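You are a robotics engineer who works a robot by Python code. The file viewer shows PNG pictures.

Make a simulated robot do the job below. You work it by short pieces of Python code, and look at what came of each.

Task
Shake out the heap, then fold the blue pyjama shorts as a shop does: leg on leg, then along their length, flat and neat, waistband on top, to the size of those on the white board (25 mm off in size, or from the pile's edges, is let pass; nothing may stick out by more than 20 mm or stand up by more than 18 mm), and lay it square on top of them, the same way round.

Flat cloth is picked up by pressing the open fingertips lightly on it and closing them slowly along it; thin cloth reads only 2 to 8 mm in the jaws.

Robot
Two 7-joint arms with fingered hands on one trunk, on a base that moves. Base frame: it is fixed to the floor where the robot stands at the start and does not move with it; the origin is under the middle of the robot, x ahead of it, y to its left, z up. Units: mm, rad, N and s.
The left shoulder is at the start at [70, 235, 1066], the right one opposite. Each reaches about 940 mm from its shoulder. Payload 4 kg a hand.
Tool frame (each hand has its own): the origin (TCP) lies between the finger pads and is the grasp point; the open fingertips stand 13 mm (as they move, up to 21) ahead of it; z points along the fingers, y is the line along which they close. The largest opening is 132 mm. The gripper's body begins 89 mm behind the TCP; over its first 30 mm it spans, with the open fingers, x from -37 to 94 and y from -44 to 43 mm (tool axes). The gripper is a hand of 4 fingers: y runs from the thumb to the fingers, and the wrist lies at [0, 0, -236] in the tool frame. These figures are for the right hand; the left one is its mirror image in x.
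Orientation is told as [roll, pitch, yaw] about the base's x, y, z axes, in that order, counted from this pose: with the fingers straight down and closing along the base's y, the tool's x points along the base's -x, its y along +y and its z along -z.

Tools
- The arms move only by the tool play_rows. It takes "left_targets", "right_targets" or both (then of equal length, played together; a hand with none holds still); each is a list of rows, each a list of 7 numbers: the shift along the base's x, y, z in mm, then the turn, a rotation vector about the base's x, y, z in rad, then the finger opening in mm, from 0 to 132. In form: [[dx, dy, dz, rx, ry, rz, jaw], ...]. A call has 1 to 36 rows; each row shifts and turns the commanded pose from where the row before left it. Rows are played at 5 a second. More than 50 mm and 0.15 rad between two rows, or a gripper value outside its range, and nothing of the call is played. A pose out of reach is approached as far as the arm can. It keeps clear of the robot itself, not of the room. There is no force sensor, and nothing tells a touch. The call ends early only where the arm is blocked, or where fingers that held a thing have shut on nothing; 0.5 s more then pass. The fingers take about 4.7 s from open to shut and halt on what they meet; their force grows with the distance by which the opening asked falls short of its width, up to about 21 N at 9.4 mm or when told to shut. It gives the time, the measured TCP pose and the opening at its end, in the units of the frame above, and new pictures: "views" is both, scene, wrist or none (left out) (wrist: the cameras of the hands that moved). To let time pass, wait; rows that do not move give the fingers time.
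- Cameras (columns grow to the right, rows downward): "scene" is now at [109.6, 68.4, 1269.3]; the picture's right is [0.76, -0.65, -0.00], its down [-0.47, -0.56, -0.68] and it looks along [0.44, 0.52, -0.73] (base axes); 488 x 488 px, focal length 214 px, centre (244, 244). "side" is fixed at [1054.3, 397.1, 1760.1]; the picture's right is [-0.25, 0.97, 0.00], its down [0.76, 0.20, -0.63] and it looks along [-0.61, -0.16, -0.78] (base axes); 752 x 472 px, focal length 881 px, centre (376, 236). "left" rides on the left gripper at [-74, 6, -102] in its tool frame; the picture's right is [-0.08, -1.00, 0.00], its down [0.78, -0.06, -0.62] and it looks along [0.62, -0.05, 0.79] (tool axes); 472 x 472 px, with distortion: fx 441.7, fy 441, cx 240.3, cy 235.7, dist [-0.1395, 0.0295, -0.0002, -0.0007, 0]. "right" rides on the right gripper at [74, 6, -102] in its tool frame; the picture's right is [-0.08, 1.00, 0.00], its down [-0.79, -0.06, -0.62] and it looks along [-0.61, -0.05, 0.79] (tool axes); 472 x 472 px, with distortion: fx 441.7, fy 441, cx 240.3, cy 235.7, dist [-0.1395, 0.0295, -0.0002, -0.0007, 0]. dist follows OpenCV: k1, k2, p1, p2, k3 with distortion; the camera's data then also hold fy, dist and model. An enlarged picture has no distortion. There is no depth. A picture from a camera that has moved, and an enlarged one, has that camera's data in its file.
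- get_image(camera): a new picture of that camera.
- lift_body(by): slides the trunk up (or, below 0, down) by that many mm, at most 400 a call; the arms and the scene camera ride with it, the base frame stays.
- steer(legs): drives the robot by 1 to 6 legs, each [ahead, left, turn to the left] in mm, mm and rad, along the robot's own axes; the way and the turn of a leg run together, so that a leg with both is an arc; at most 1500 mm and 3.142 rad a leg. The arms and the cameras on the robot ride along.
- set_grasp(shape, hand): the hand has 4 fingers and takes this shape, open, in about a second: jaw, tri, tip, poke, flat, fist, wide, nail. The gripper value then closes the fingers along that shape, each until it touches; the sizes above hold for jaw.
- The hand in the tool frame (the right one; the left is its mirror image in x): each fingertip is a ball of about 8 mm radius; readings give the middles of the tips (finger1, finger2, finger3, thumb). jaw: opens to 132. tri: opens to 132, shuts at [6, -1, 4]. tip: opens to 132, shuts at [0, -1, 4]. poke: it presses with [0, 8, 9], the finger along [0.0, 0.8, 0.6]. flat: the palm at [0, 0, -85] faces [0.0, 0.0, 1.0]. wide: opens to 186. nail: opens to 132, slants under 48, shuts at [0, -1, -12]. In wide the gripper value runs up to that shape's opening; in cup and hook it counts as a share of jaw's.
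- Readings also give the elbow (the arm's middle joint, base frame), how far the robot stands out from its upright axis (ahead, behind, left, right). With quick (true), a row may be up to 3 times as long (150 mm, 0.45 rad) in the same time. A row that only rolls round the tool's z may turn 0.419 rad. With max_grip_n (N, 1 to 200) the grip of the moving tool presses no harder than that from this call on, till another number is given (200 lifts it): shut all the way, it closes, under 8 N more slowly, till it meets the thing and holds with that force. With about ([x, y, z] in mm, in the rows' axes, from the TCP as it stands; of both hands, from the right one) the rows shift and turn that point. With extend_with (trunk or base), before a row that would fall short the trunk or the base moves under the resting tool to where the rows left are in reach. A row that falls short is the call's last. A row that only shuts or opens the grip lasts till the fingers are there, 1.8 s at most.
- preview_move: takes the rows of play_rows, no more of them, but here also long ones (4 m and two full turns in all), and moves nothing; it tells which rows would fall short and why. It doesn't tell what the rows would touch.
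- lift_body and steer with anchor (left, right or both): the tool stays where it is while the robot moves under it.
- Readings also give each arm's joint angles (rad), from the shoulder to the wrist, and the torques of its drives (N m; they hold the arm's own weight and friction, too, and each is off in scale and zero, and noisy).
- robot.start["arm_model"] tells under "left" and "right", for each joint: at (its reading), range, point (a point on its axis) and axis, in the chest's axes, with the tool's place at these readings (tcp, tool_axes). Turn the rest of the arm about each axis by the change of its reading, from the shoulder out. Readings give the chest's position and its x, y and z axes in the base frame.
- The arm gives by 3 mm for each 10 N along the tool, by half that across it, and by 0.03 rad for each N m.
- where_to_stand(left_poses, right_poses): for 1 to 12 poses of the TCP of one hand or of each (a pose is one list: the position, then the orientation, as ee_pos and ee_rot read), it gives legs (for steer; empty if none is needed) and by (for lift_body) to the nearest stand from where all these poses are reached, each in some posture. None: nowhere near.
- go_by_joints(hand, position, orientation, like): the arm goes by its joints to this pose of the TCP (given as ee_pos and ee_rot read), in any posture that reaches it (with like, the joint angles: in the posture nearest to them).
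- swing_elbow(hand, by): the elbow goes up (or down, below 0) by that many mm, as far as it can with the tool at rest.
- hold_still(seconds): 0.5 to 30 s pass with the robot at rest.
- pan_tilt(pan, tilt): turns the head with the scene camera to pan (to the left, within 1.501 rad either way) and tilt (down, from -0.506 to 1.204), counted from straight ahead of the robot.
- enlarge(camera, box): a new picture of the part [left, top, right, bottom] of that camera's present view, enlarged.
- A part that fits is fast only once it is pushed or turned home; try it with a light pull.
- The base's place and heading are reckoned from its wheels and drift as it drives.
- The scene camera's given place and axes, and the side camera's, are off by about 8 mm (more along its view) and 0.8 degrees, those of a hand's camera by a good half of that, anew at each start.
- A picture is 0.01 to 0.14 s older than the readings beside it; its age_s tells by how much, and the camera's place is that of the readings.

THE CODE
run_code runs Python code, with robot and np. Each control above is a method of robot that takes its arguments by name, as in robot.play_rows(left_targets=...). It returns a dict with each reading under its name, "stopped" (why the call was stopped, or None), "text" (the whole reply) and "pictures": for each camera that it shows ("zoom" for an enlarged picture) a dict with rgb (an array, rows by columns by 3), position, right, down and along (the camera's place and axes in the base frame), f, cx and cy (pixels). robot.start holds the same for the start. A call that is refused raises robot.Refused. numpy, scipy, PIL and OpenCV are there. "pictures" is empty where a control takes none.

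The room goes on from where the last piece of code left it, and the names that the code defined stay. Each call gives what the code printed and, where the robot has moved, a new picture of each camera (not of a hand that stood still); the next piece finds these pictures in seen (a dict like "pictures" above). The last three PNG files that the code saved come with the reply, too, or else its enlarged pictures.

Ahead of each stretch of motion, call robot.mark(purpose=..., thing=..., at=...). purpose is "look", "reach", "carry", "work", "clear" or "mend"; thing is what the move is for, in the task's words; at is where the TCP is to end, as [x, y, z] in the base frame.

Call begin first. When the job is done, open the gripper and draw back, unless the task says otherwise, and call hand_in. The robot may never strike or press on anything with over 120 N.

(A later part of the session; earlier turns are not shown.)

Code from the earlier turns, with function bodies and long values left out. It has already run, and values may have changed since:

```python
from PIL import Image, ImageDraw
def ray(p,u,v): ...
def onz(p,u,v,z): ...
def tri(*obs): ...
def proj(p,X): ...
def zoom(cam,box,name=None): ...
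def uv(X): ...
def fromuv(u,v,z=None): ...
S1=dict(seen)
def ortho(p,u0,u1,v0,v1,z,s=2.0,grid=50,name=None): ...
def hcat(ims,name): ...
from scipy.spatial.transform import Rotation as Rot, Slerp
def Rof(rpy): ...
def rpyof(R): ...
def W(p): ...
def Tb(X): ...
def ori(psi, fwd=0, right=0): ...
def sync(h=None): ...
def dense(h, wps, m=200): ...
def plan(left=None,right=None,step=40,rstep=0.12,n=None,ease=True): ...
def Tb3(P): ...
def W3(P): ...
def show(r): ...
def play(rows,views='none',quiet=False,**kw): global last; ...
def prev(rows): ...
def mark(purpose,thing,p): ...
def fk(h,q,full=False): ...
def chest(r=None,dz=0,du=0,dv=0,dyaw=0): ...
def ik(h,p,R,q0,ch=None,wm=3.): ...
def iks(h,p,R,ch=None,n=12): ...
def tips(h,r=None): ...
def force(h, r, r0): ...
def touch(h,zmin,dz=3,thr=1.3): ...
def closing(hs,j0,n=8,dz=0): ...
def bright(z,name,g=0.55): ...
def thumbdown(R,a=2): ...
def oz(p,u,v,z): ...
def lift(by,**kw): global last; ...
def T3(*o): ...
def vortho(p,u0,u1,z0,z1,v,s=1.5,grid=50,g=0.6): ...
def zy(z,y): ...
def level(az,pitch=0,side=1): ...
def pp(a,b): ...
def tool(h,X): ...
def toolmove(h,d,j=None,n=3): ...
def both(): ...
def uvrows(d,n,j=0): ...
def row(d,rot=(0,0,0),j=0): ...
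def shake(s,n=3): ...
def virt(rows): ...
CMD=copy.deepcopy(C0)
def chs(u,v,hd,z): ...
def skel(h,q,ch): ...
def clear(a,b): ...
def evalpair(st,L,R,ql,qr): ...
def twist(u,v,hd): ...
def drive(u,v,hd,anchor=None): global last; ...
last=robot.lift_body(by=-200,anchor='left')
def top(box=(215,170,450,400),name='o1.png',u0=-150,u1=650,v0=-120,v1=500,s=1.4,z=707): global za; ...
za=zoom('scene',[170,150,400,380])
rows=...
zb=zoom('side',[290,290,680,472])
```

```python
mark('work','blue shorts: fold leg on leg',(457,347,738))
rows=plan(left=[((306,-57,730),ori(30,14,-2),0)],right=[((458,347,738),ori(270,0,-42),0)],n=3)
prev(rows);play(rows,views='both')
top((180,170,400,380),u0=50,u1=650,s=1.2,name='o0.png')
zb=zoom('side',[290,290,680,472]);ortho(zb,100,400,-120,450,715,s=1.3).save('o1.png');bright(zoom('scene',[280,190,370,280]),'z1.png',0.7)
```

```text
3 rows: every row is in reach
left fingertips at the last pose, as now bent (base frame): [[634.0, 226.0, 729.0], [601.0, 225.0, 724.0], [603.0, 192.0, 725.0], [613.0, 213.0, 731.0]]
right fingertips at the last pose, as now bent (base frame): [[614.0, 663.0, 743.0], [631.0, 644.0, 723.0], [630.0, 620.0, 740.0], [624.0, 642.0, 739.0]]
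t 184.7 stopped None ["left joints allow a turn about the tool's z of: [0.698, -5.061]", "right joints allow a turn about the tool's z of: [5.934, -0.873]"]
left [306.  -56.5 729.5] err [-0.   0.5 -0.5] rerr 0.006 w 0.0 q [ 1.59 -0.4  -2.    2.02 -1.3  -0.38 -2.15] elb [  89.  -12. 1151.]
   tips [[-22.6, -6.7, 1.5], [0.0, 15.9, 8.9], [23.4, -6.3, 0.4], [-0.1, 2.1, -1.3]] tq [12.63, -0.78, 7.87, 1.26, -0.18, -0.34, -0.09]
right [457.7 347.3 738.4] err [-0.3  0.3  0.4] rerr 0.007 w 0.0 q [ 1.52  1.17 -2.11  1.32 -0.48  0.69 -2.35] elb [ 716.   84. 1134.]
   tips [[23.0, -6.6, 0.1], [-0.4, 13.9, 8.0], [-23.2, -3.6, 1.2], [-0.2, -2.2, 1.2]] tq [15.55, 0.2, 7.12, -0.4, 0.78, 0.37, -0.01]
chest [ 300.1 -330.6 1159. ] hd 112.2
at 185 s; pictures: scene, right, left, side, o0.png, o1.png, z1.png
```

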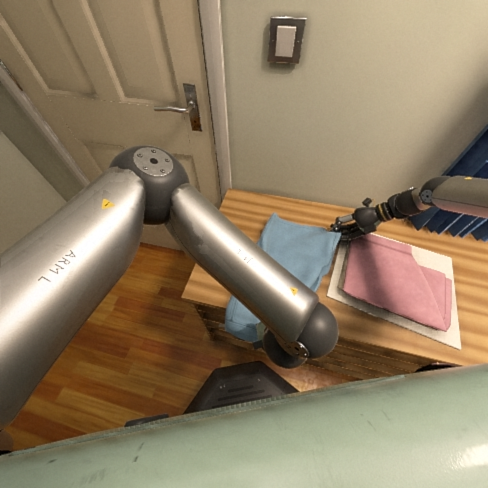

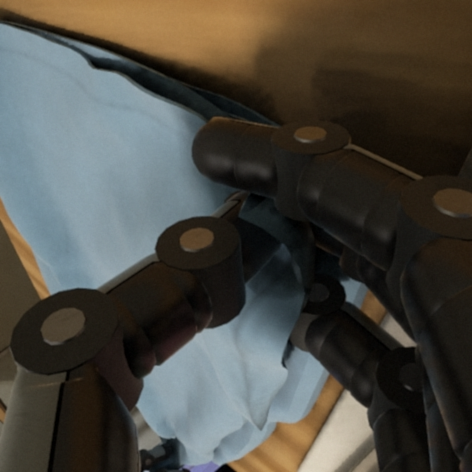

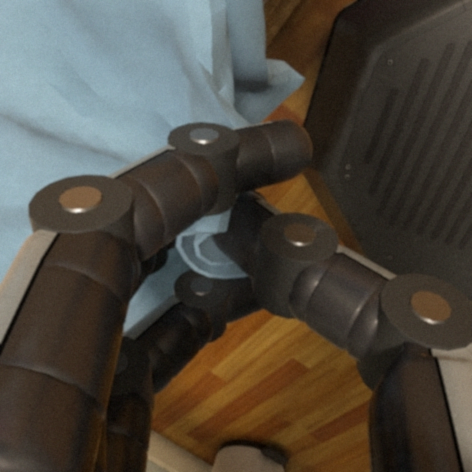

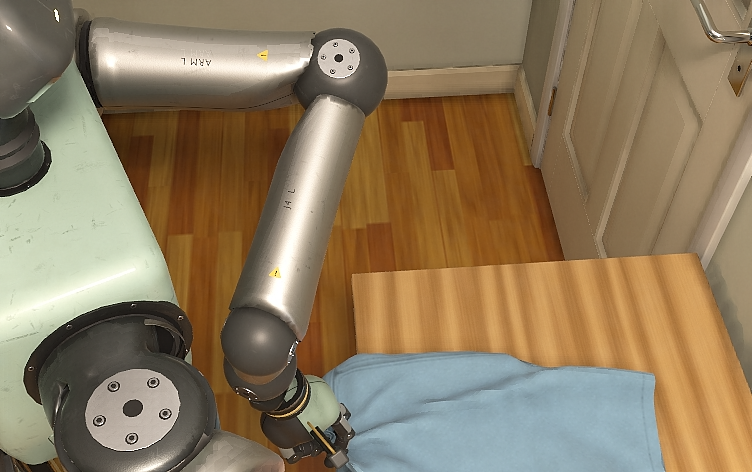

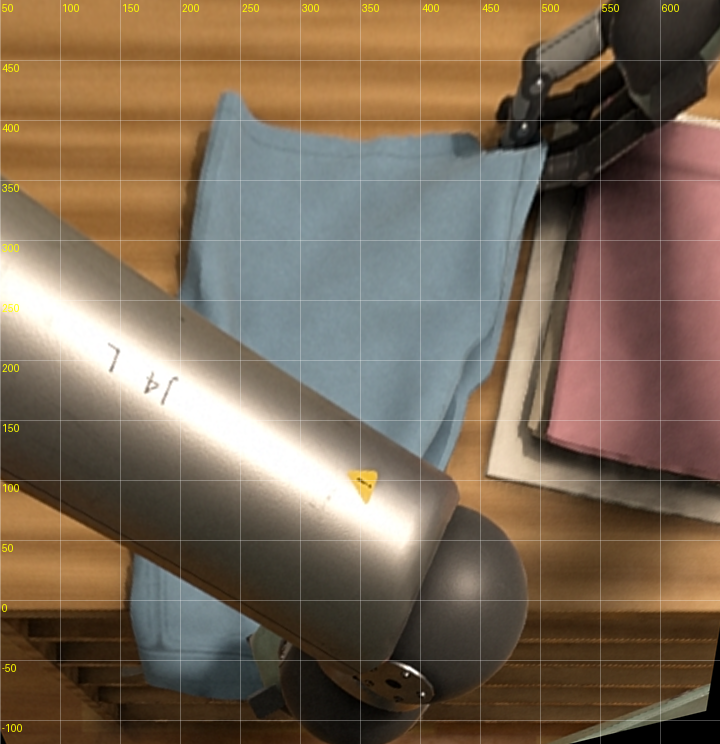

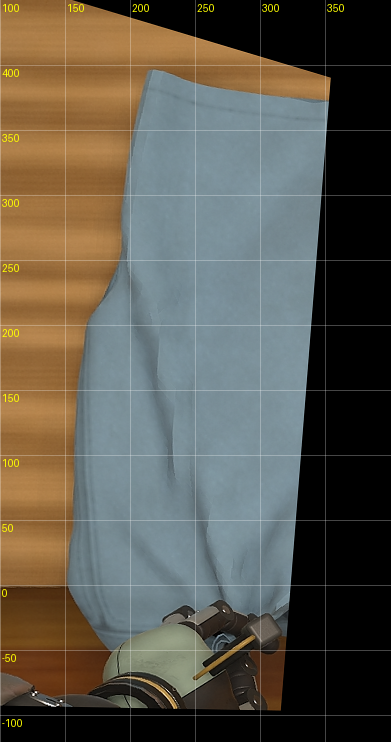

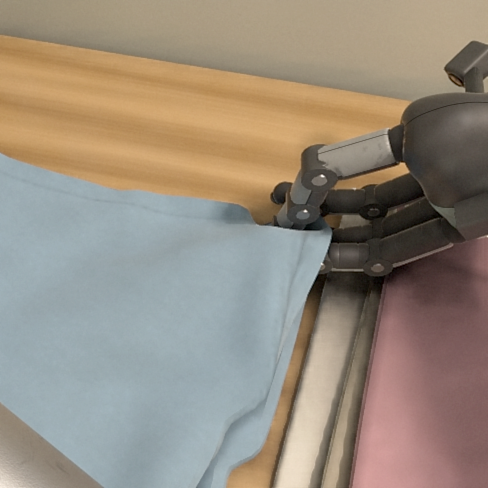

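```python
mark('clear','blue shorts: let go after leg on leg',(520,330,830))
play({'left':np.array([row((0,0,0),j=j) for j in (8,15,22,28)]),'right':np.array([row((0,0,1.5),j=j) for j in (8,14,20,25)])},quiet=True)
rows=plan(left=[((308,-70,775),ori(35,12,0),34),((230,-70,850),ori(75,8,12),40),((60,-60,850),ori(140,10,35),50)],right=[((490,350,775),ori(270,0,-40),28),((520,345,830),ori(270,3,-35),30),((540,320,880),ori(270,5,-30),30)],step=35,rstep=0.13)
prev(rows);play(rows,views='both')
top((190,180,380,370),u0=50,u1=650,s=1.5,name='o0.png');bright(za,'z1.png',0.8)
zb=zoom('side',[290,290,680,472]);bright(zb,'z2.png',0.8)
```

```text
19 rows: every row is in reach
left fingertips at the last pose, as now bent (base frame): [[361.0, 121.0, 827.0], [381.0, 114.0, 836.0], [401.0, 105.0, 843.0], [388.0, 149.0, 858.0]]
right fingertips at the last pose, as now bent (base frame): [[720.0, 671.0, 868.0], [726.0, 649.0, 866.0], [735.0, 628.0, 863.0], [693.0, 637.0, 887.0]]
t 190.7 stopped None ["left joints allow a turn about the tool's z of: [1.571, -4.363]", "right joints allow a turn about the tool's z of: [5.411, -0.524]"]
left [ 59.8 -59.9 850.2] err [-0.2  0.1  0.2] rerr 0.006 w 48.7 q [ 1.53  1.21 -1.75  2.41 -0.87  0.13 -1.42] elb [-294. -338. 1148.]
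   tips [[-23.4, 32.6, 5.4], [0.2, 32.9, 5.4], [23.5, 32.2, 4.6], [-0.1, -33.4, 3.9]] tq [11.48, -0.6, 8.01, 2.34, 1.04, 0.09, -0.1]
right [539.6 319.7 879.5] err [-0.4 -0.3 -0.5] rerr 0.001 w 29.5 q [ 2.02  1.45 -2.08  1.6  -1.13  0.44 -2.5 ] elb [ 781.   13. 1176.]
   tips [[22.7, 23.1, 6.1], [-0.1, 23.2, 5.0], [-22.5, 23.2, 5.1], [0.4, -24.2, 3.7]] tq [10.98, -8.3, 9.47, 0.59, 0.62, 0.45, -0.03]
chest [ 298.9 -331.8 1159. ] hd 112.2
at 191 s; pictures: scene, right, left, side, o0.png, z1.png, z2.png
```

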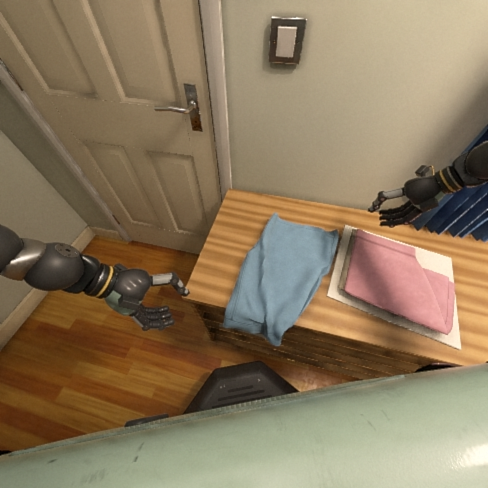

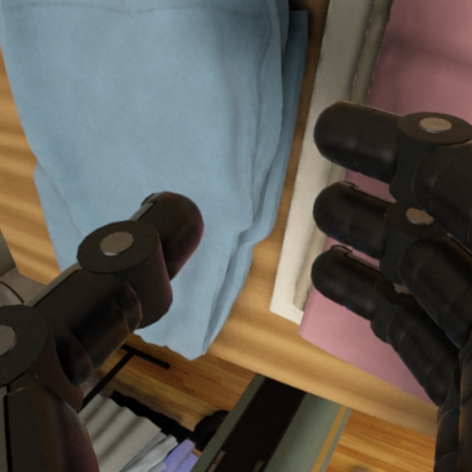

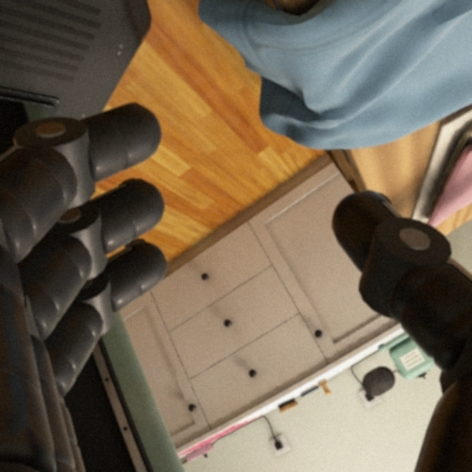

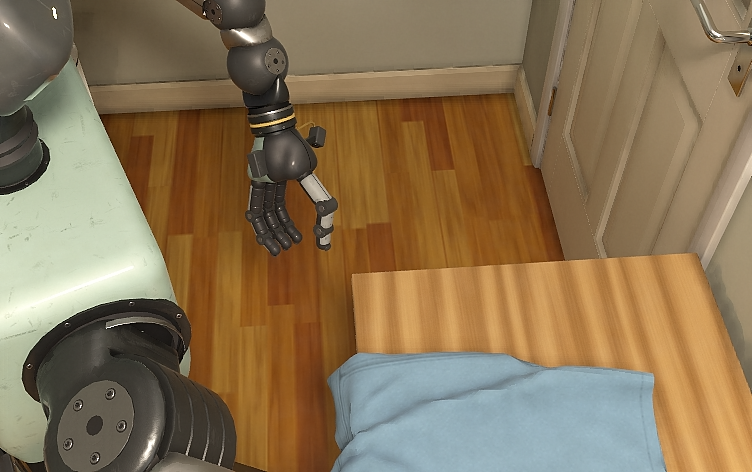

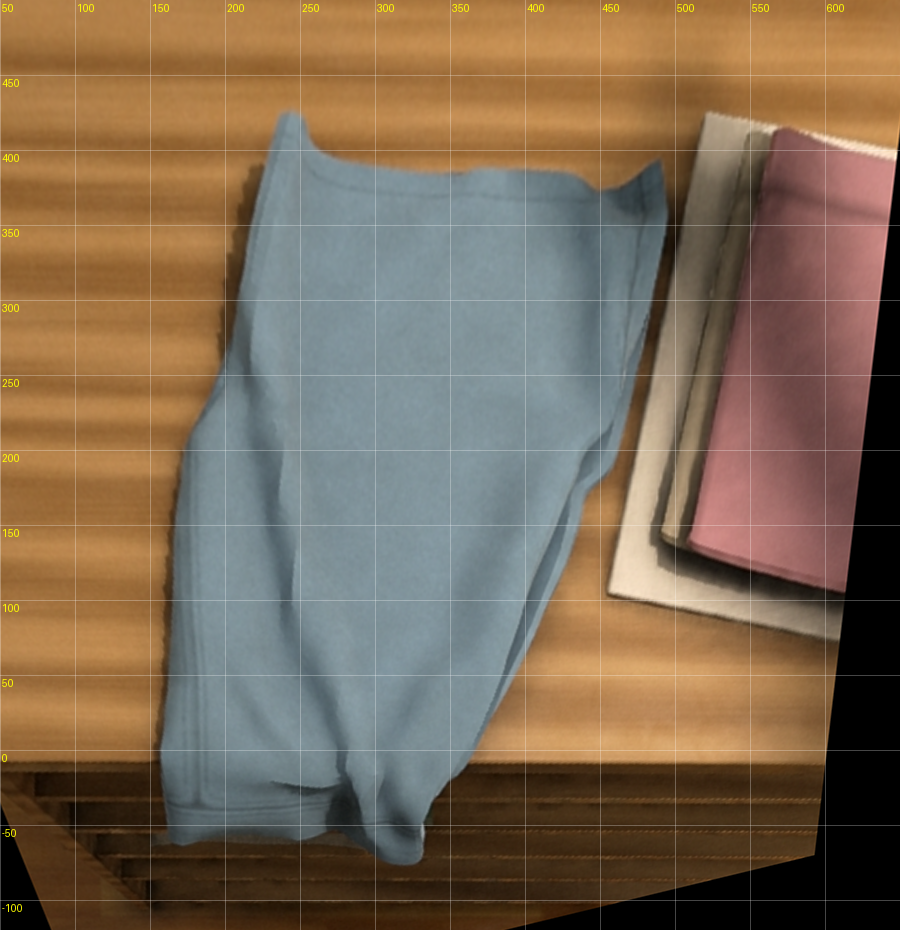

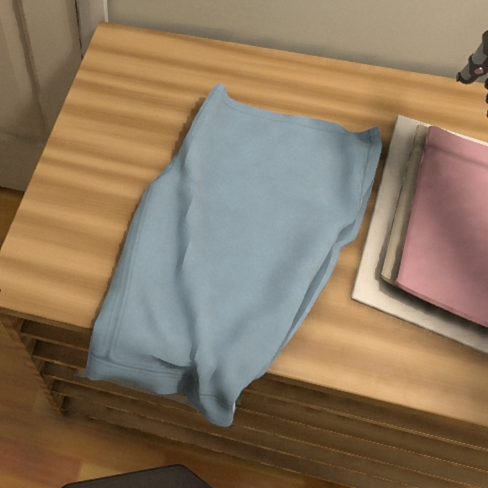

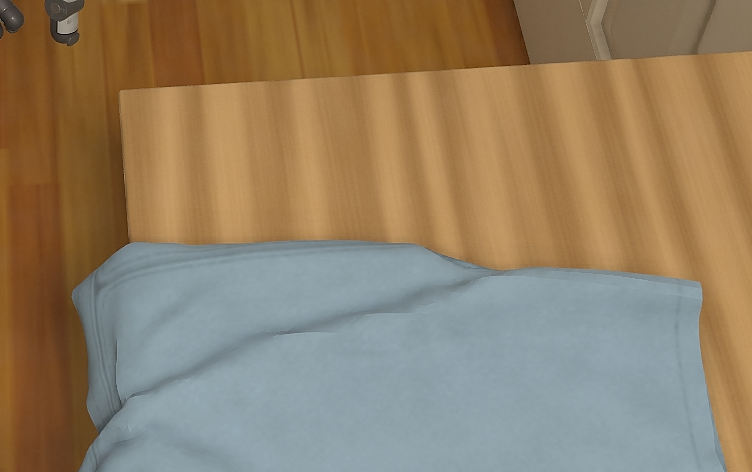

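```python
bright(zoom('scene',[210,285,300,360]),'z1.png',0.7)
bright(zoom('scene',[255,200,355,270]),'z2.png',0.7)
zq=zoom('scene',[320,210,470,360]);ortho(zq,440,900,20,460,728,s=1.8,grid=50).save('o2.png')
```

```text
at 191 s; pictures: z1.png, z2.png, o2.png
```

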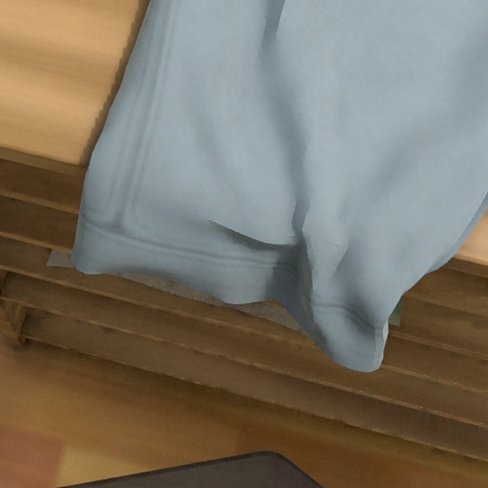

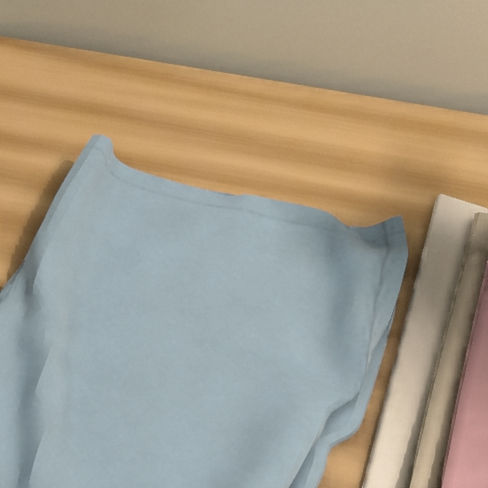

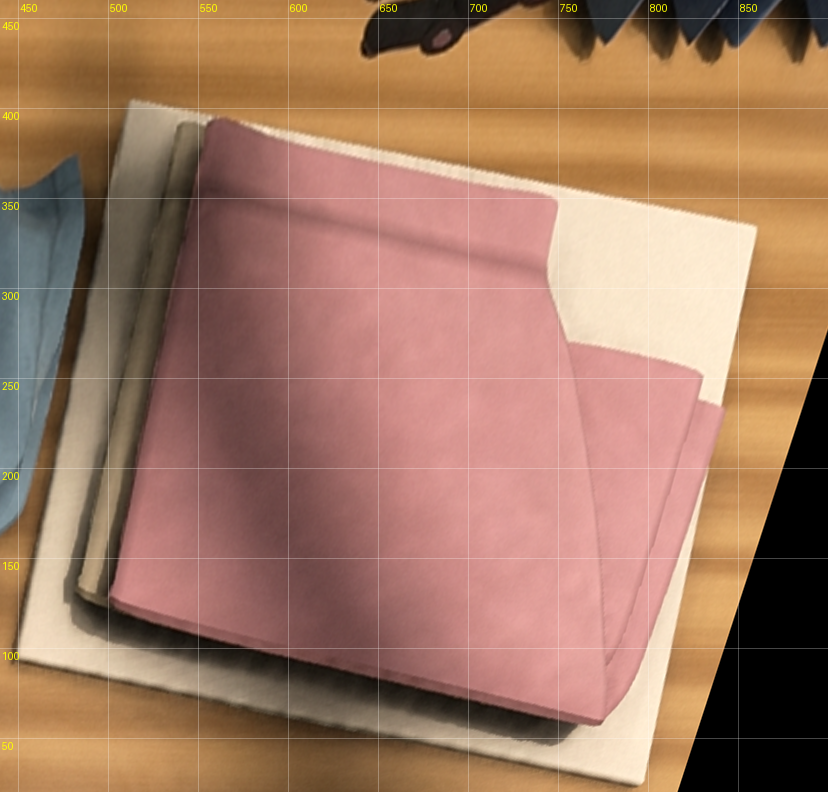

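```python
mark('work','blue shorts: smooth the hem corners flat',(472,345,725))
rows=plan(right=[((455,335,810),ori(264,2,-5),18),((425,342,745),ori(262,0,3),10),((432,343,728),ori(262,0,3),10)],step=35)
prev(rows);play(rows,views='wrist')
pr=last['pictures']['right']
play(plan(right=[((468,341,726),None,10)],step=12),views='wrist')
pr2=last['pictures']['right']
za=zoom('scene',[290,200,370,280])
hcat([Image.fromarray((255*(z['rgb']/255.)**0.6).astype(np.uint8)) for z in (pr,pr2,za)],'o2.png')
```

```text
8 rows: every row is in reach
right fingertips at the last pose, as now bent (base frame): [[621.0, 657.0, 724.0], [626.0, 635.0, 725.0], [630.0, 612.0, 724.0], [580.0, 626.0, 723.0]]
t 192.8 stopped None ["right joints allow a turn about the tool's z of: [5.061, -1.047]"]
left [ 59.5 -59.7 849.7] err [-0.5  0.3 -0.3] rerr 0.006 w 49.0 q [ 1.58  1.21 -1.8   2.41 -0.86  0.13 -1.41] elb [-294. -337. 1152.]
   tips [[-23.4, 32.6, 5.4], [0.2, 32.9, 5.4], [23.5, 32.2, 4.6], [-0.1, -33.4, 3.9]] tq [11.08, -1.08, 7.85, 1.79, 1.14, 0.31, -0.11]
right [432.3 341.8 728.5] err [ 0.3 -1.2  0.5] rerr 0.005 w 12.0 q [ 1.69  0.75 -2.19  1.37 -1.1   0.16 -1.98] elb [ 589.  154. 1172.]
   tips [[23.2, 12.8, 4.8], [-0.4, 14.2, 5.4], [-23.3, 13.8, 4.9], [-0.2, -12.1, 2.1]] tq [21.38, -1.52, 6.97, -0.33, 0.0, -0.07, 0.01]
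chest [ 298.  -331.3 1157.2] hd 112.2
t 194.3 stopped None ["right joints allow a turn about the tool's z of: [5.236, -1.047]"]
left [ 59.5 -59.4 849.3] err [-0.5  0.6 -0.7] rerr 0.005 w 49.0 q [ 1.58  1.21 -1.8   2.41 -0.85  0.13 -1.42] elb [-293. -337. 1153.]
   tips [[-23.4, 32.6, 5.4], [0.2, 32.9, 5.4], [23.5, 32.2, 4.6], [-0.1, -33.4, 3.9]] tq [11.86, -0.28, 8.07, 2.24, 1.01, 0.26, -0.07]
right [467.4 340.5 726.2] err [-0.6 -0.5  0.2] rerr 0.004 w 11.0 q [ 1.67  0.84 -2.15  1.39 -1.13  0.12 -2.05] elb [ 617.  144. 1166.]
   tips [[23.0, 13.2, 5.3], [-0.1, 13.6, 5.3], [-23.1, 13.7, 5.2], [0.0, -14.7, 3.7]] tq [20.19, -2.47, 7.1, -0.87, -0.2, 0.12, -0.02]
chest [ 297.9 -331.1 1157.6] hd 112.2
at 194 s; pictures: scene, right, side, o2.png
```

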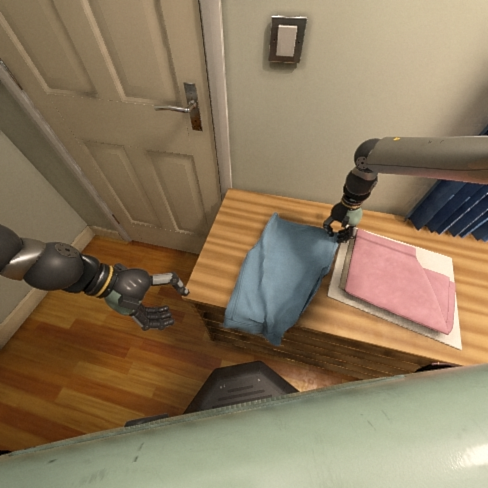

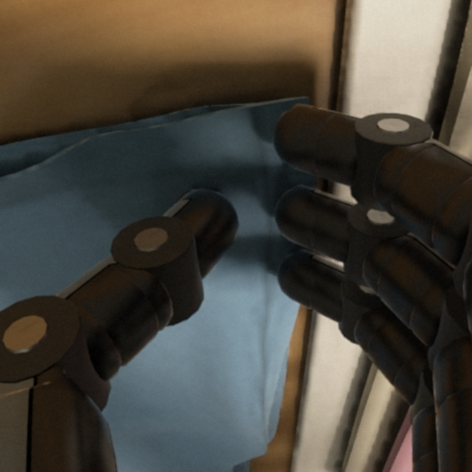

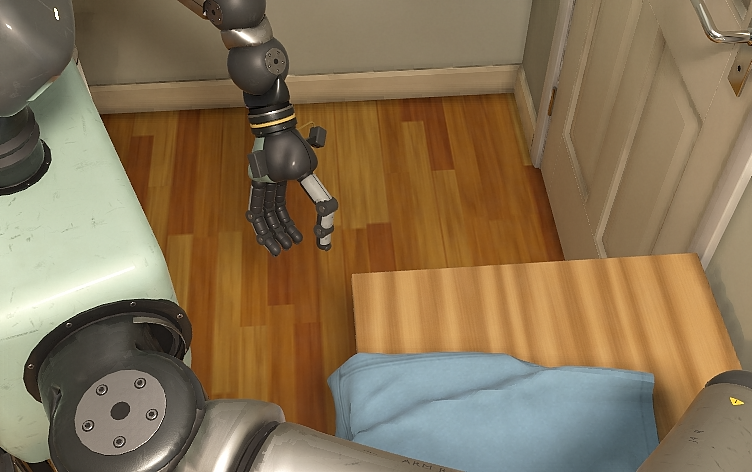

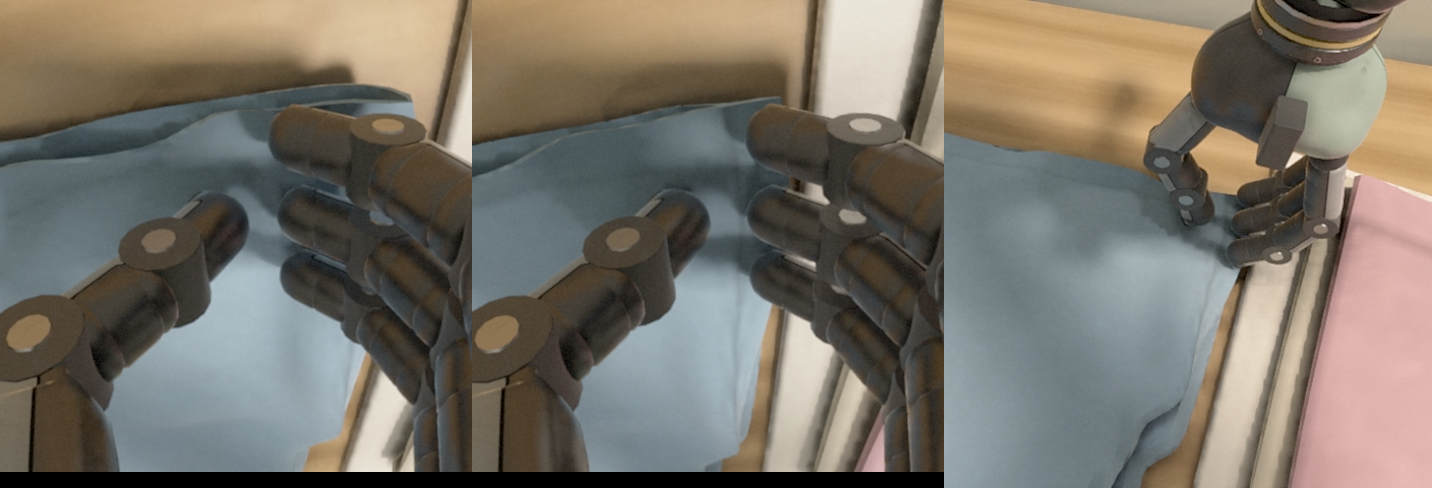

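```python
touch('right',718,dz=3)
rows=plan(right=[((462,343,760),None,10),((340,362,775),ori(264,4,0),10),((248,368,762),ori(264,5,0),10)],step=35)
play(rows,views='wrist')
pr=last['pictures']['right']
top((230,190,370,330),u0=150,u1=560,v0=120,v1=460,s=2,name='o0.png')
```

```text
723.0 722.9 -0.3 [-0.4 -0.8  1.7] [5.3, 5.3, 5.2, 3.7] 11.0 194.8
720.0 720.0 -0.2 [-0.2 -0.5  0.9] [5.3, 5.3, 5.2, 3.7] 10.8 195.3
717.0 718.8 1.6 [-0.4 -0.1  3.6] [5.3, 5.3, 5.2, 2.9] 11.0 195.8
t 198.6 stopped None ["right joints allow a turn about the tool's z of: [5.061, -1.396]"]
left [ 58.7 -59.8 849.4] err [-1.3  0.2 -0.6] rerr 0.005 w 49.0 q [ 1.58  1.21 -1.8   2.41 -0.85  0.13 -1.42] elb [-293. -337. 1153.]
   tips [[-23.4, 32.6, 5.4], [0.2, 32.9, 5.4], [23.5, 32.2, 4.6], [-0.1, -33.4, 3.9]] tq [11.09, -0.67, 7.97, 2.08, 1.16, 0.26, -0.13]
right [248.2 367.6 762.7] err [ 0.2 -0.4  0.7] rerr 0.008 w 12.0 q [ 1.64  0.37 -2.05  1.09 -1.16  0.18 -1.88] elb [ 457.  165. 1168.]
   tips [[23.0, 13.2, 5.3], [-0.1, 13.6, 5.3], [-23.1, 13.7, 5.2], [0.1, -15.1, 2.8]] tq [24.83, -0.62, 6.35, -0.96, 0.11, -0.06, -0.06]
chest [ 296.7 -331.2 1158. ] hd 112.2
at 199 s; pictures: scene, right, side, o0.png
```

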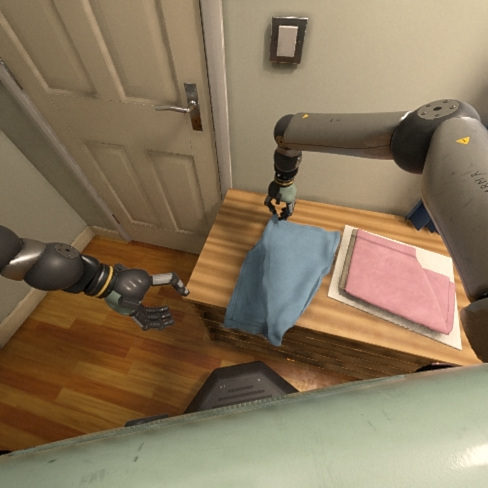

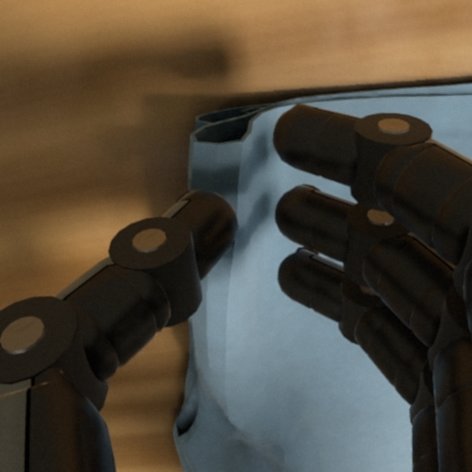

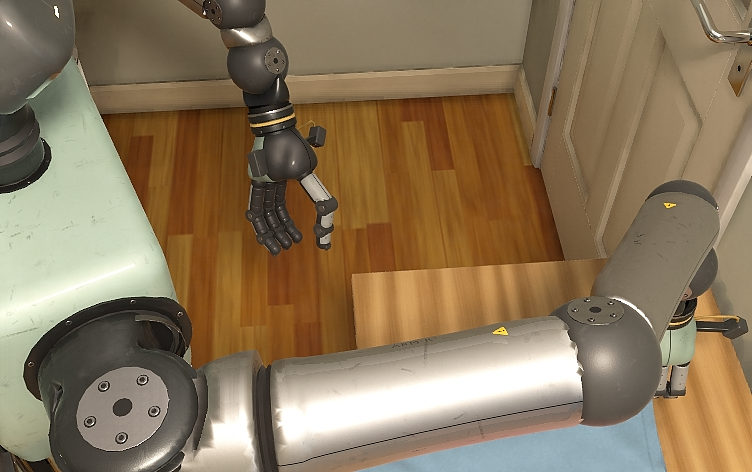

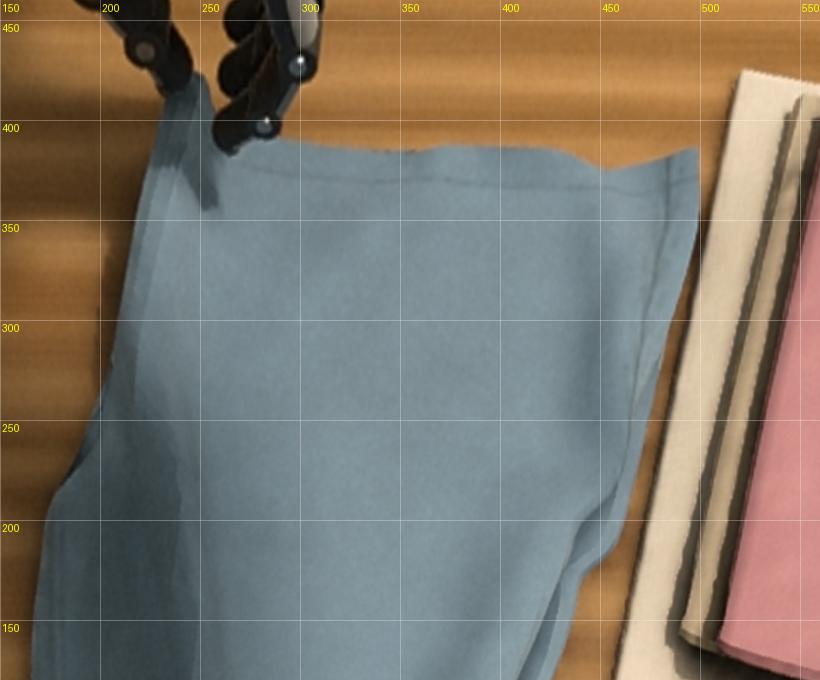

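```python
play(plan(right=[((246,362,728),ori(262,2,0),10),((218,364,721),None,10)],step=14),quiet=True)
touch('right',716,dz=2.5)
pr=robot.get_image(camera='right')['pictures']['right']
play(plan(right=[((222,362,765),None,10)],step=20),views='wrist')
pr2=last['pictures']['right'];za=zoom('scene',[245,190,315,260])
hcat([Image.fromarray((255*(z['rgb']/255.)**0.6).astype(np.uint8)) for z in (pr,pr2,za)],'o2.png')
```

```text
718.5 719.6 0.1 [-0.3  0.2 -0.6] [4.6, 5.3, 4.8, 3.7] 10.3 201.0
716.0 718.8 1.8 [ 0.3 -0.6  3.7] [4.6, 5.3, 4.8, 3.7] 10.3 201.6
t 202.9 stopped None ["right joints allow a turn about the tool's z of: [5.061, -1.396]"]
left [ 58.6 -59.8 849.4] err [-1.4  0.2 -0.6] rerr 0.005 w 49.0 q [ 1.58  1.21 -1.8   2.41 -0.85  0.13 -1.42] elb [-293. -337. 1153.]
   tips [[-23.4, 32.6, 5.4], [0.2, 32.9, 5.4], [23.5, 32.2, 4.6], [-0.1, -33.4, 3.9]] tq [11.75, -0.96, 7.89, 2.24, 1.08, 0.2, -0.13]
right [222.2 361.3 766. ] err [ 0.2 -0.7  1. ] rerr 0.006 w 9.6 q [ 1.63  0.28 -2.04  0.98 -1.2   0.25 -1.87] elb [ 427.  162. 1164.]
   tips [[23.0, 12.9, 4.6], [0.2, 13.5, 5.9], [-22.5, 12.7, 4.8], [-0.5, -15.1, 3.7]] tq [24.3, -1.0, 5.64, -1.19, -0.08, 0.09, -0.05]
chest [ 296.6 -331.  1158.1] hd 112.2
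at 203 s; pictures: scene, right, side, o2.png
```

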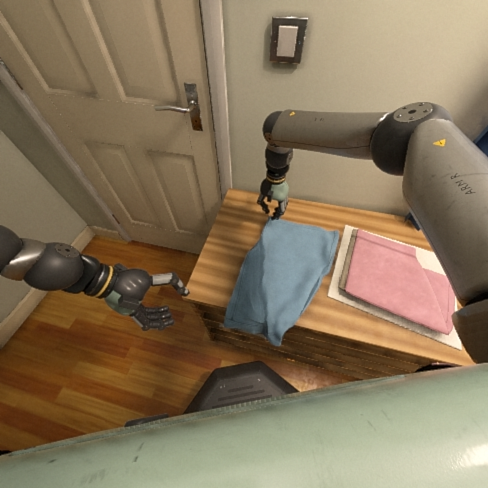

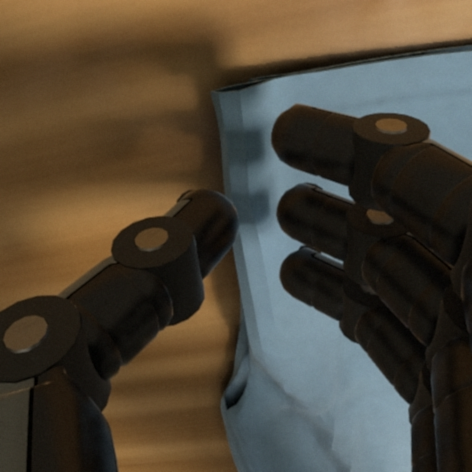

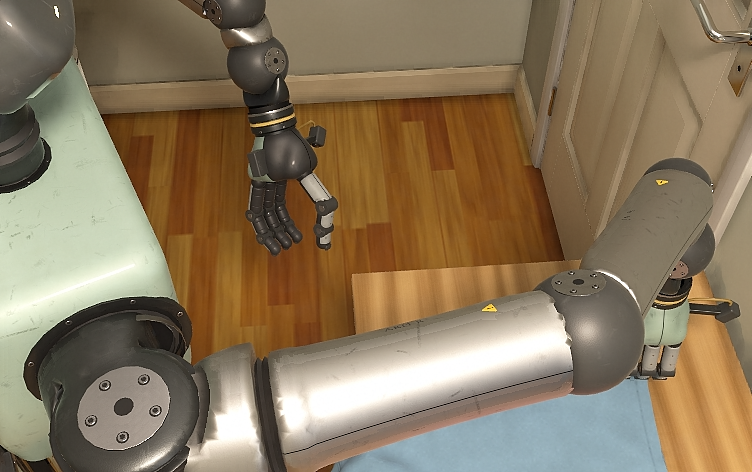

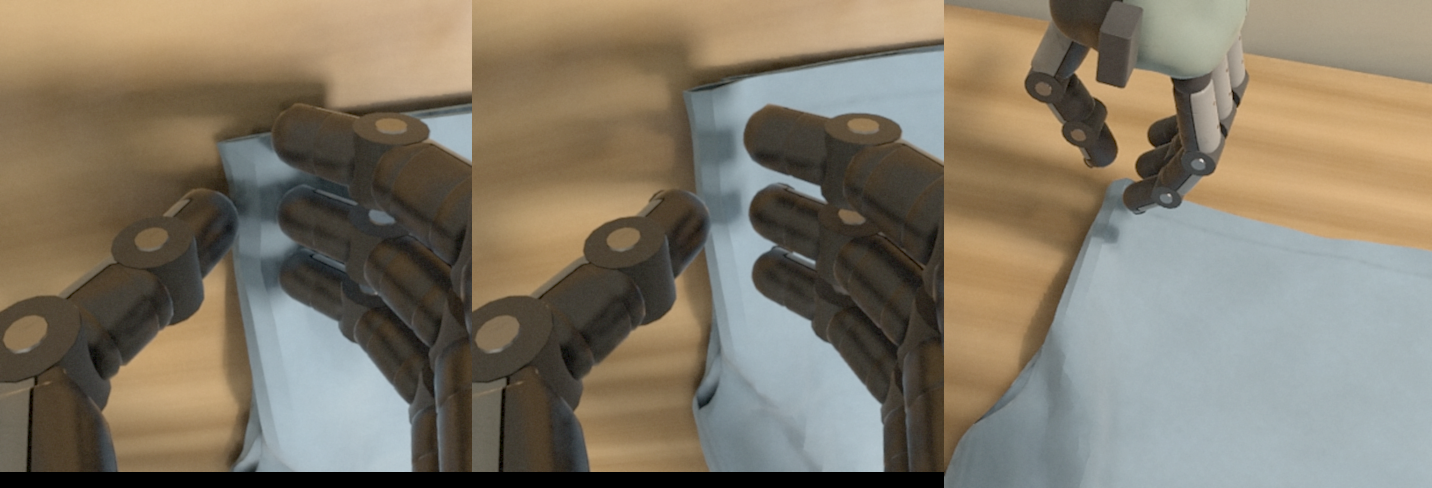

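```python
za=zoom('scene',[210,285,300,360]);zb=zoom('side',[300,330,440,472])
hcat([Image.fromarray((255*(z['rgb']/255.)**0.7).astype(np.uint8)) for z in (za,zb)],'o2.png')
def sideR(h,yaw,pitch,phi):
    # hand pointing at the other one, yawed toward +v and pitched down; phi: where the three fingers lie, 0 below, 90 near, 180 above, 270 far
    s=1 if h=='left' else -1;a,p,f=np.radians([yaw,pitch,phi])
    return zy((s*np.cos(a)*np.cos(p),np.sin(a)*np.cos(p),-np.sin(p)),(0,-np.sin(f),-np.cos(f)))
for st in [(245,-480,90,1158),(245,-520,90,1060)]:
  st=np.array(st,float)
  for off in (0,180):
    print('offset',off);ql=np.array([1,1,-1.8,2,0,0,-2. if off==0 else 1.]);qr=np.array([1,1,-1.8,2,0,0,-2. if off==0 else 1.])
    for (v,z,yaw,p,phi) in [(-45,680,25,10,-25),(-120,790,20,20,20),(-220,860,10,25,40),(-20,960,10,30,90),(150,830,10,32,130),(235,740,10,35,160)]:
        ql,qr=evalpair(st,((185,v,z),sideR('left',yaw,p,phi+off)),((305,v,z),sideR('right',yaw,p,phi+off)),ql,qr)
print([uv(onz(S1['left'],a,b,0)) for a,b in[(200,355),(280,370),(350,370),(90,322),(135,325)]])
```

```text
offset 0
[ 245. -480.   90. 1158.] L [ 0.68  0.91 -1.84  1.67  0.49  0.39 -2.73] 0.0 R [ 0.69  0.9  -1.84  1.67  0.49  0.38 -2.73] 0.0 clear 120 Lwrist ahead/left 337 271 elbL [-243. -269.  969.]
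[ 245. -480.   90. 1158.] L [ 0.27  1.22 -1.13  2.25 -0.09  0.09 -2.13] 0.0 R [ 0.27  1.21 -1.13  2.25 -0.1   0.07 -2.13] 0.0 clear 120 Lwrist ahead/left 284 269 elbL [-305. -361. 1022.]
[ 245. -480.   90. 1158.] L [-0.42  0.44  0.27  2.51 -1.47  0.04 -1.79] 14.8 R [-0.41  0.44  0.25  2.51 -1.47  0.02 -1.78] 15.3 clear 124 Lwrist ahead/left 234 276 elbL [-145. -511.  862.]
[ 245. -480.   90. 1158.] L [ 1.06  1.15 -1.08  2.21 -0.73  0.24 -0.41] 0.0 R [ 1.07  1.14 -1.09  2.21 -0.73  0.23 -0.41] 0.0 clear 120 Lwrist ahead/left 425 262 elbL [-294. -259. 1089.]
[ 245. -480.   90. 1158.] L [ 1.15  0.74 -1.35  1.41 -0.73  0.43 -0.16] 0.0 R [ 1.15  0.73 -1.35  1.41 -0.73  0.43 -0.16] 0.0 clear 120 Lwrist ahead/left 595 257 elbL [-200. -157. 1052.]
[ 245. -480.   90. 1158.] L [ 1.23  0.34 -1.63  0.64 -0.66  0.77  0.26] 0.0 R [ 1.23  0.33 -1.63  0.64 -0.65  0.77  0.27] 0.0 clear 120 Lwrist ahead/left 681 251 elbL [ -74.  -95. 1043.]
offset 180
[ 245. -480.   90. 1158.] L [ 0.2   0.88 -1.1   1.69 -0.01  0.44  0.13] 0.0 R [ 0.18  0.87 -1.06  1.69 -0.05  0.43  0.11] 0.0 clear 120 Lwrist ahead/left 337 271 elbL [-239. -350.  924.]
[ 245. -480.   90. 1158.] L [ 0.09  1.18 -0.92  2.25 -0.18  0.08  0.99] 0.0 R [ 0.09  1.17 -0.91  2.25 -0.2   0.07  0.99] 0.0 clear 120 Lwrist ahead/left 284 269 elbL [-301. -379. 1007.]
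[ 245. -480.   90. 1158.] L [-0.42  0.44  0.27  2.51 -1.47  0.04  1.35] 14.8 R [-0.41  0.44  0.25  2.51 -1.47  0.02  1.36] 15.3 clear 124 Lwrist ahead/left 234 276 elbL [-145. -511.  862.]
[ 245. -480.   90. 1158.] L [ 0.83  1.07 -0.78  2.2  -0.89  0.21  2.69] 0.0 R [ 0.85  1.06 -0.79  2.2  -0.89  0.2   2.7 ] 0.0 clear 120 Lwrist ahead/left 425 262 elbL [-283. -260. 1050.]
[ 245. -480.   90. 1158.] L [ 0.92  0.63 -0.88  1.33 -1.07  0.26  2.76] 0.0 R [ 0.92  0.62 -0.88  1.33 -1.07  0.25  2.76] 0.0 clear 120 Lwrist ahead/left 595 257 elbL [-174. -166.  996.]
[ 245. -480.   90. 1158.] L [ 1.22  0.15 -1.42  0.24 -1.01  0.77  3.  ] 1.0 R [ 1.22  0.15 -1.42  0.23 -1.01  0.77  3.  ] 1.0 clear 120 Lwrist ahead/left 680 251 elbL [ -11.  -85. 1043.]
offset 0
[ 245. -520.   90. 1060.] L [ 0.78  1.05 -1.67  1.9   0.27  0.28 -2.69] 0.0 R [ 0.78  1.04 -1.68  1.9   0.27  0.28 -2.69] 0.0 clear 120 Lwrist ahead/left 377 271 elbL [-274. -314.  915.]
[ 245. -520.   90. 1060.] L [ 0.28  1.25 -0.78  2.38 -0.34  0.04 -1.85] 0.0 R [ 0.29  1.24 -0.79  2.38 -0.34  0.02 -1.85] 0.0 clear 120 Lwrist ahead/left 324 269 elbL [-311. -395.  941.]
[ 245. -520.   90. 1060.] L [ 0.02  0.61  0.19  2.51 -1.47  0.21 -1.36] 39.8 R [ 0.04  0.61  0.17  2.51 -1.47  0.2  -1.35] 40.2 clear 131 Lwrist ahead/left 307 282 elbL [-193. -416.  780.]
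[ 245. -520.   90. 1060.] L [ 1.46  1.1  -1.23  2.1  -0.77  0.39 -0.23] 0.0 R [ 1.47  1.09 -1.24  2.1  -0.77  0.39 -0.22] 0.0 clear 120 Lwrist ahead/left 465 262 elbL [-284. -268. 1051.]
[ 245. -520.   90. 1060.] L [ 1.41  0.7  -1.44  1.34 -0.77  0.55 -0.03] 0.0 R [ 1.41  0.7  -1.44  1.34 -0.77  0.54 -0.02] 0.0 clear 120 Lwrist ahead/left 635 257 elbL [-190. -171. 1017.]
[ 245. -520.   90. 1060.] L [ 1.42  0.31 -1.77  0.6  -0.63  0.9   0.44] 0.0 R [ 1.42  0.3  -1.77  0.6  -0.63  0.89  0.44] 0.0 clear 120 Lwrist ahead/left 721 251 elbL [ -64. -117. 1003.]
offset 180
[ 245. -520.   90. 1060.] L [ 0.25  0.97 -0.94  1.9  -0.15  0.29  0.27] 0.0 R [ 0.24  0.96 -0.92  1.9  -0.16  0.28  0.26] 0.0 clear 120 Lwrist ahead/left 377 271 elbL [-260. -381.  854.]
[ 245. -520.   90. 1060.] L [ 0.02  1.1  -0.42  2.37 -0.54  0.02  1.25] 0.0 R [ 0.03  1.08 -0.42  2.37 -0.56  0.01  1.25] 0.0 clear 120 Lwrist ahead/left 324 269 elbL [-293. -420.  893.]
[ 245. -520.   90. 1060.] L [ 0.02  0.61  0.19  2.51 -1.47  0.21  1.78] 39.8 R [ 0.04  0.61  0.17  2.51 -1.47  0.2   1.79] 40.2 clear 131 Lwrist ahead/left 307 282 elbL [-193. -416.  780.]
[ 245. -520.   90. 1060.] L [ 1.22  1.03 -0.91  2.09 -0.95  0.35  2.86] 0.0 R [ 1.23  1.02 -0.91  2.09 -0.96  0.34  2.87] 0.0 clear 120 Lwrist ahead/left 465 262 elbL [-273. -257. 1010.]
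[ 245. -520.   90. 1060.] L [ 1.19  0.61 -0.99  1.25 -1.12  0.36  2.88] 0.0 R [ 1.19  0.6  -0.99  1.25 -1.12  0.35  2.88] 0.0 clear 120 Lwrist ahead/left 635 257 elbL [-167. -169.  964.]
[ 245. -520.   90. 1060.] L [ 1.39  0.12 -1.41  0.16 -1.15  0.77  3.  ] 11.2 R [ 1.39  0.11 -1.41  0.16 -1.15  0.76  3.  ] 11.4 clear 120 Lwrist ahead/left 707 249 elbL [ 1.000e+00 -1.090e+02  1.001e+03]
[array([ -238., -1399.]), array([  109., -1492.]), array([  421., -1485.]), array([ -672., -1217.]), array([ -493., -1222.])]
at 203 s; pictures: o2.png
```

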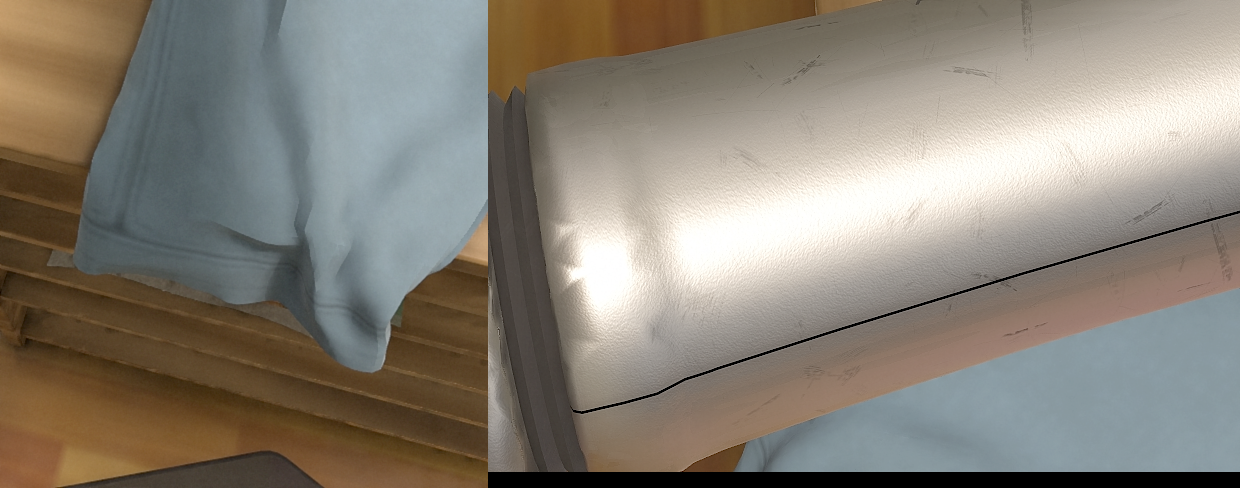

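```python
mark('reach','blue shorts: both ends of the folded waistband',(305,-45,685))
play(plan(right=[((260,300,850),ori(250,5,-10),30)],step=35),quiet=True)
drive(245,-480,90)
za=zoom('scene',[150,200,330,330]);zb=zoom('side',[300,330,440,472])
hcat([Image.fromarray((255*(z['rgb']/255.)**0.7).astype(np.uint8)) for z in (za,zb)],'o2.png')
```

```text
leg [-132.626   78.375   -0.388]
t 206.7 stopped None []
left [ 127.9 -133.   849.4] err [0. 0. 0.] rerr 0.0 w 49.0 q [ 1.58  1.21 -1.8   2.41 -0.85  0.13 -1.42] elb [-302. -255. 1153.]
   tips [[-23.4, 32.6, 5.4], [0.2, 32.9, 5.4], [23.5, 32.2, 4.6], [-0.1, -33.4, 3.9]] tq [11.1, -1.24, 7.87, 1.76, 1.17, 0.3, -0.12]
right [450.2 123.1 850.2] err [0. 0. 0.] rerr 0.0 w 29.0 q [ 1.74  0.7  -1.83  1.64 -1.23  0.07 -1.45] elb [ 683. -129. 1200.]
   tips [[22.8, 23.0, 4.8], [-0.3, 23.6, 5.7], [-23.1, 23.0, 6.2], [-0.2, -25.2, 3.7]] tq [20.28, -1.91, 8.35, -0.04, 0.31, 0.07, -0.02]
chest [ 245.6 -474.8 1158.3] hd 89.9
base [ 246. -479.]
at 207 s; pictures: scene, right, left, side, o2.png
```

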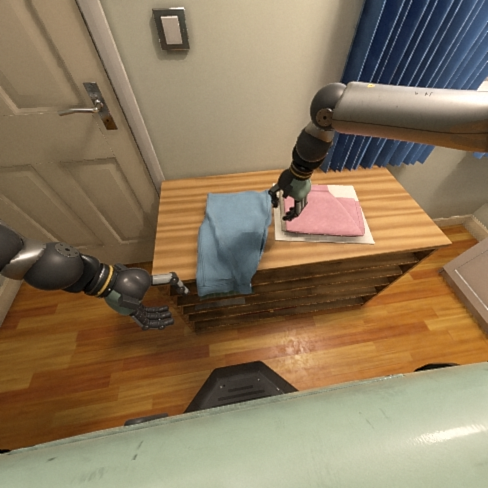

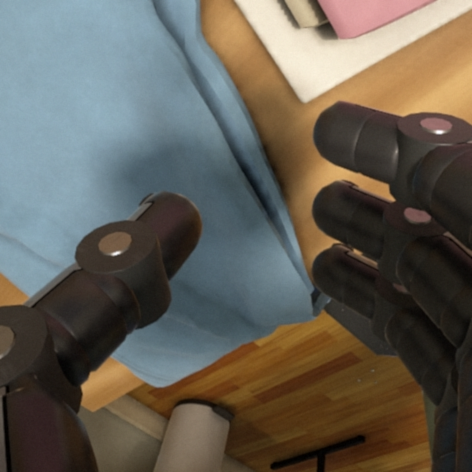

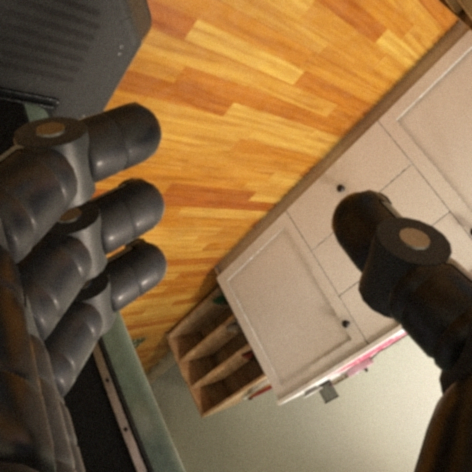

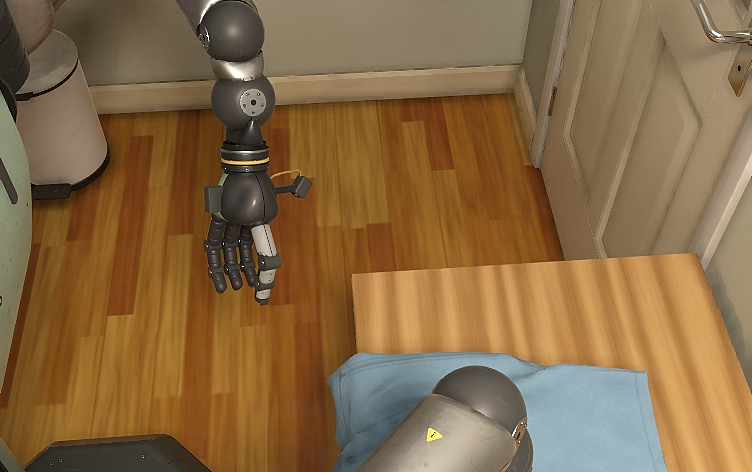

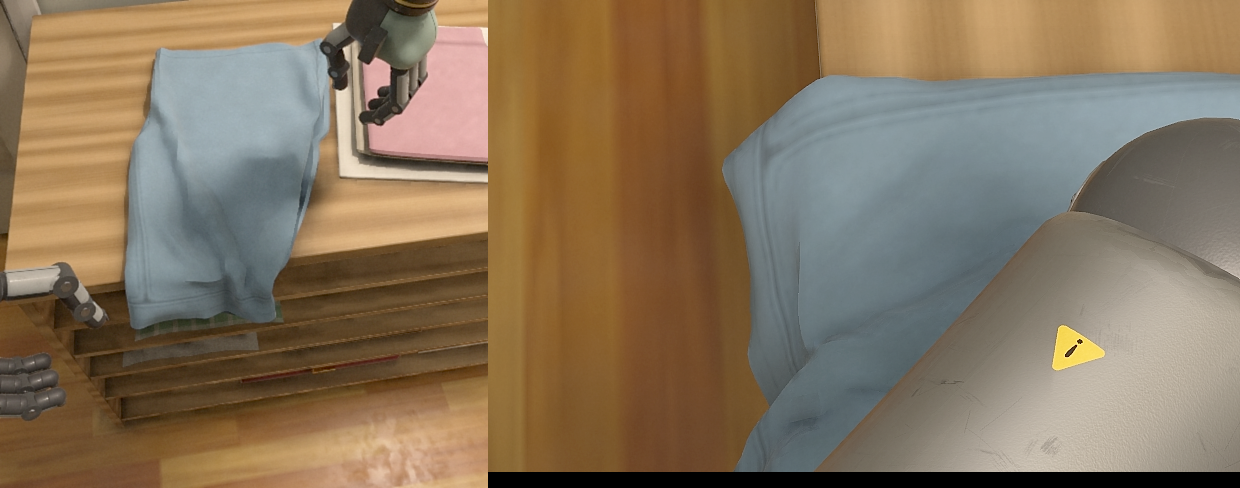

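```python
print(T3((za,133,327),(zb,723-488,165)))
RL=sideR('left',25,10,150);RR=sideR('right',25,10,150)
sl=Slerp([0,1],Rot.from_matrix([CMD['left'][1],RL]));sr=Slerp([0,1],Rot.from_matrix([CMD['right'][1],RR]))
rows=plan(left=[((110,-125,770),sl(.5).as_matrix(),55),((95,-100,685),RL,60)],right=[((440,-60,810),sr(.55).as_matrix(),50),((410,-100,690),RR,70)],step=38,rstep=0.125)
prev(rows);play(rows,views='both')
pl=last['pictures']['left'];pr=last['pictures']['right']
za=zoom('scene',[170,235,290,325]);bright(za,'z1.png',0.7)
hcat([Image.fromarray((255*(z['rgb']/255.)**0.6).astype(np.uint8)).resize((708,708),Image.BICUBIC) for z in (pl,pr)],'o2.png')
```

```text
(array([148., -44., 647.]), [1.4, 1.4])
23 rows: every row is in reach
left fingertips at the last pose, as now bent (base frame): [[460.0, 82.0, 702.0], [448.0, 98.0, 713.0], [435.0, 114.0, 724.0], [417.0, 113.0, 655.0]]
right fingertips at the last pose, as now bent (base frame): [[716.0, 174.0, 698.0], [715.0, 194.0, 709.0], [715.0, 215.0, 720.0], [727.0, 217.0, 668.0]]
t 212.2 stopped None ["left joints allow a turn about the tool's z of: [3.491, -2.967]", "right joints allow a turn about the tool's z of: [2.793, -3.491]"]
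left [  94.8 -100.6  685. ] err [-0.2 -0.6  0. ] rerr 0.006 w 59.3 q [ 0.52  1.14 -1.76  1.75  0.49  0.56  0.24] elb [-292. -326. 1006.]
   tips [[-23.4, 37.4, 4.9], [-0.1, 36.9, 5.6], [22.3, 37.6, 5.0], [-0.4, -38.9, 3.1]] tq [7.85, 9.75, 5.21, 5.08, 1.33, 0.69, -0.11]
right [ 409.5 -100.3  690.2] err [-0.5 -0.3  0.2] rerr 0.006 w 69.4 q [ 0.51  1.17 -1.72  1.75  0.47  0.59  0.25] elb [ 789. -334. 1013.]
   tips [[22.6, 42.6, 4.8], [0.2, 42.8, 4.4], [-23.5, 43.1, 5.1], [-0.4, -43.6, 4.9]] tq [7.51, 9.81, 4.67, 5.46, 1.16, 0.73, 0.02]
chest [ 245.8 -476.6 1159.2] hd 89.9
at 212 s; pictures: scene, right, left, side, z1.png, o2.png
```

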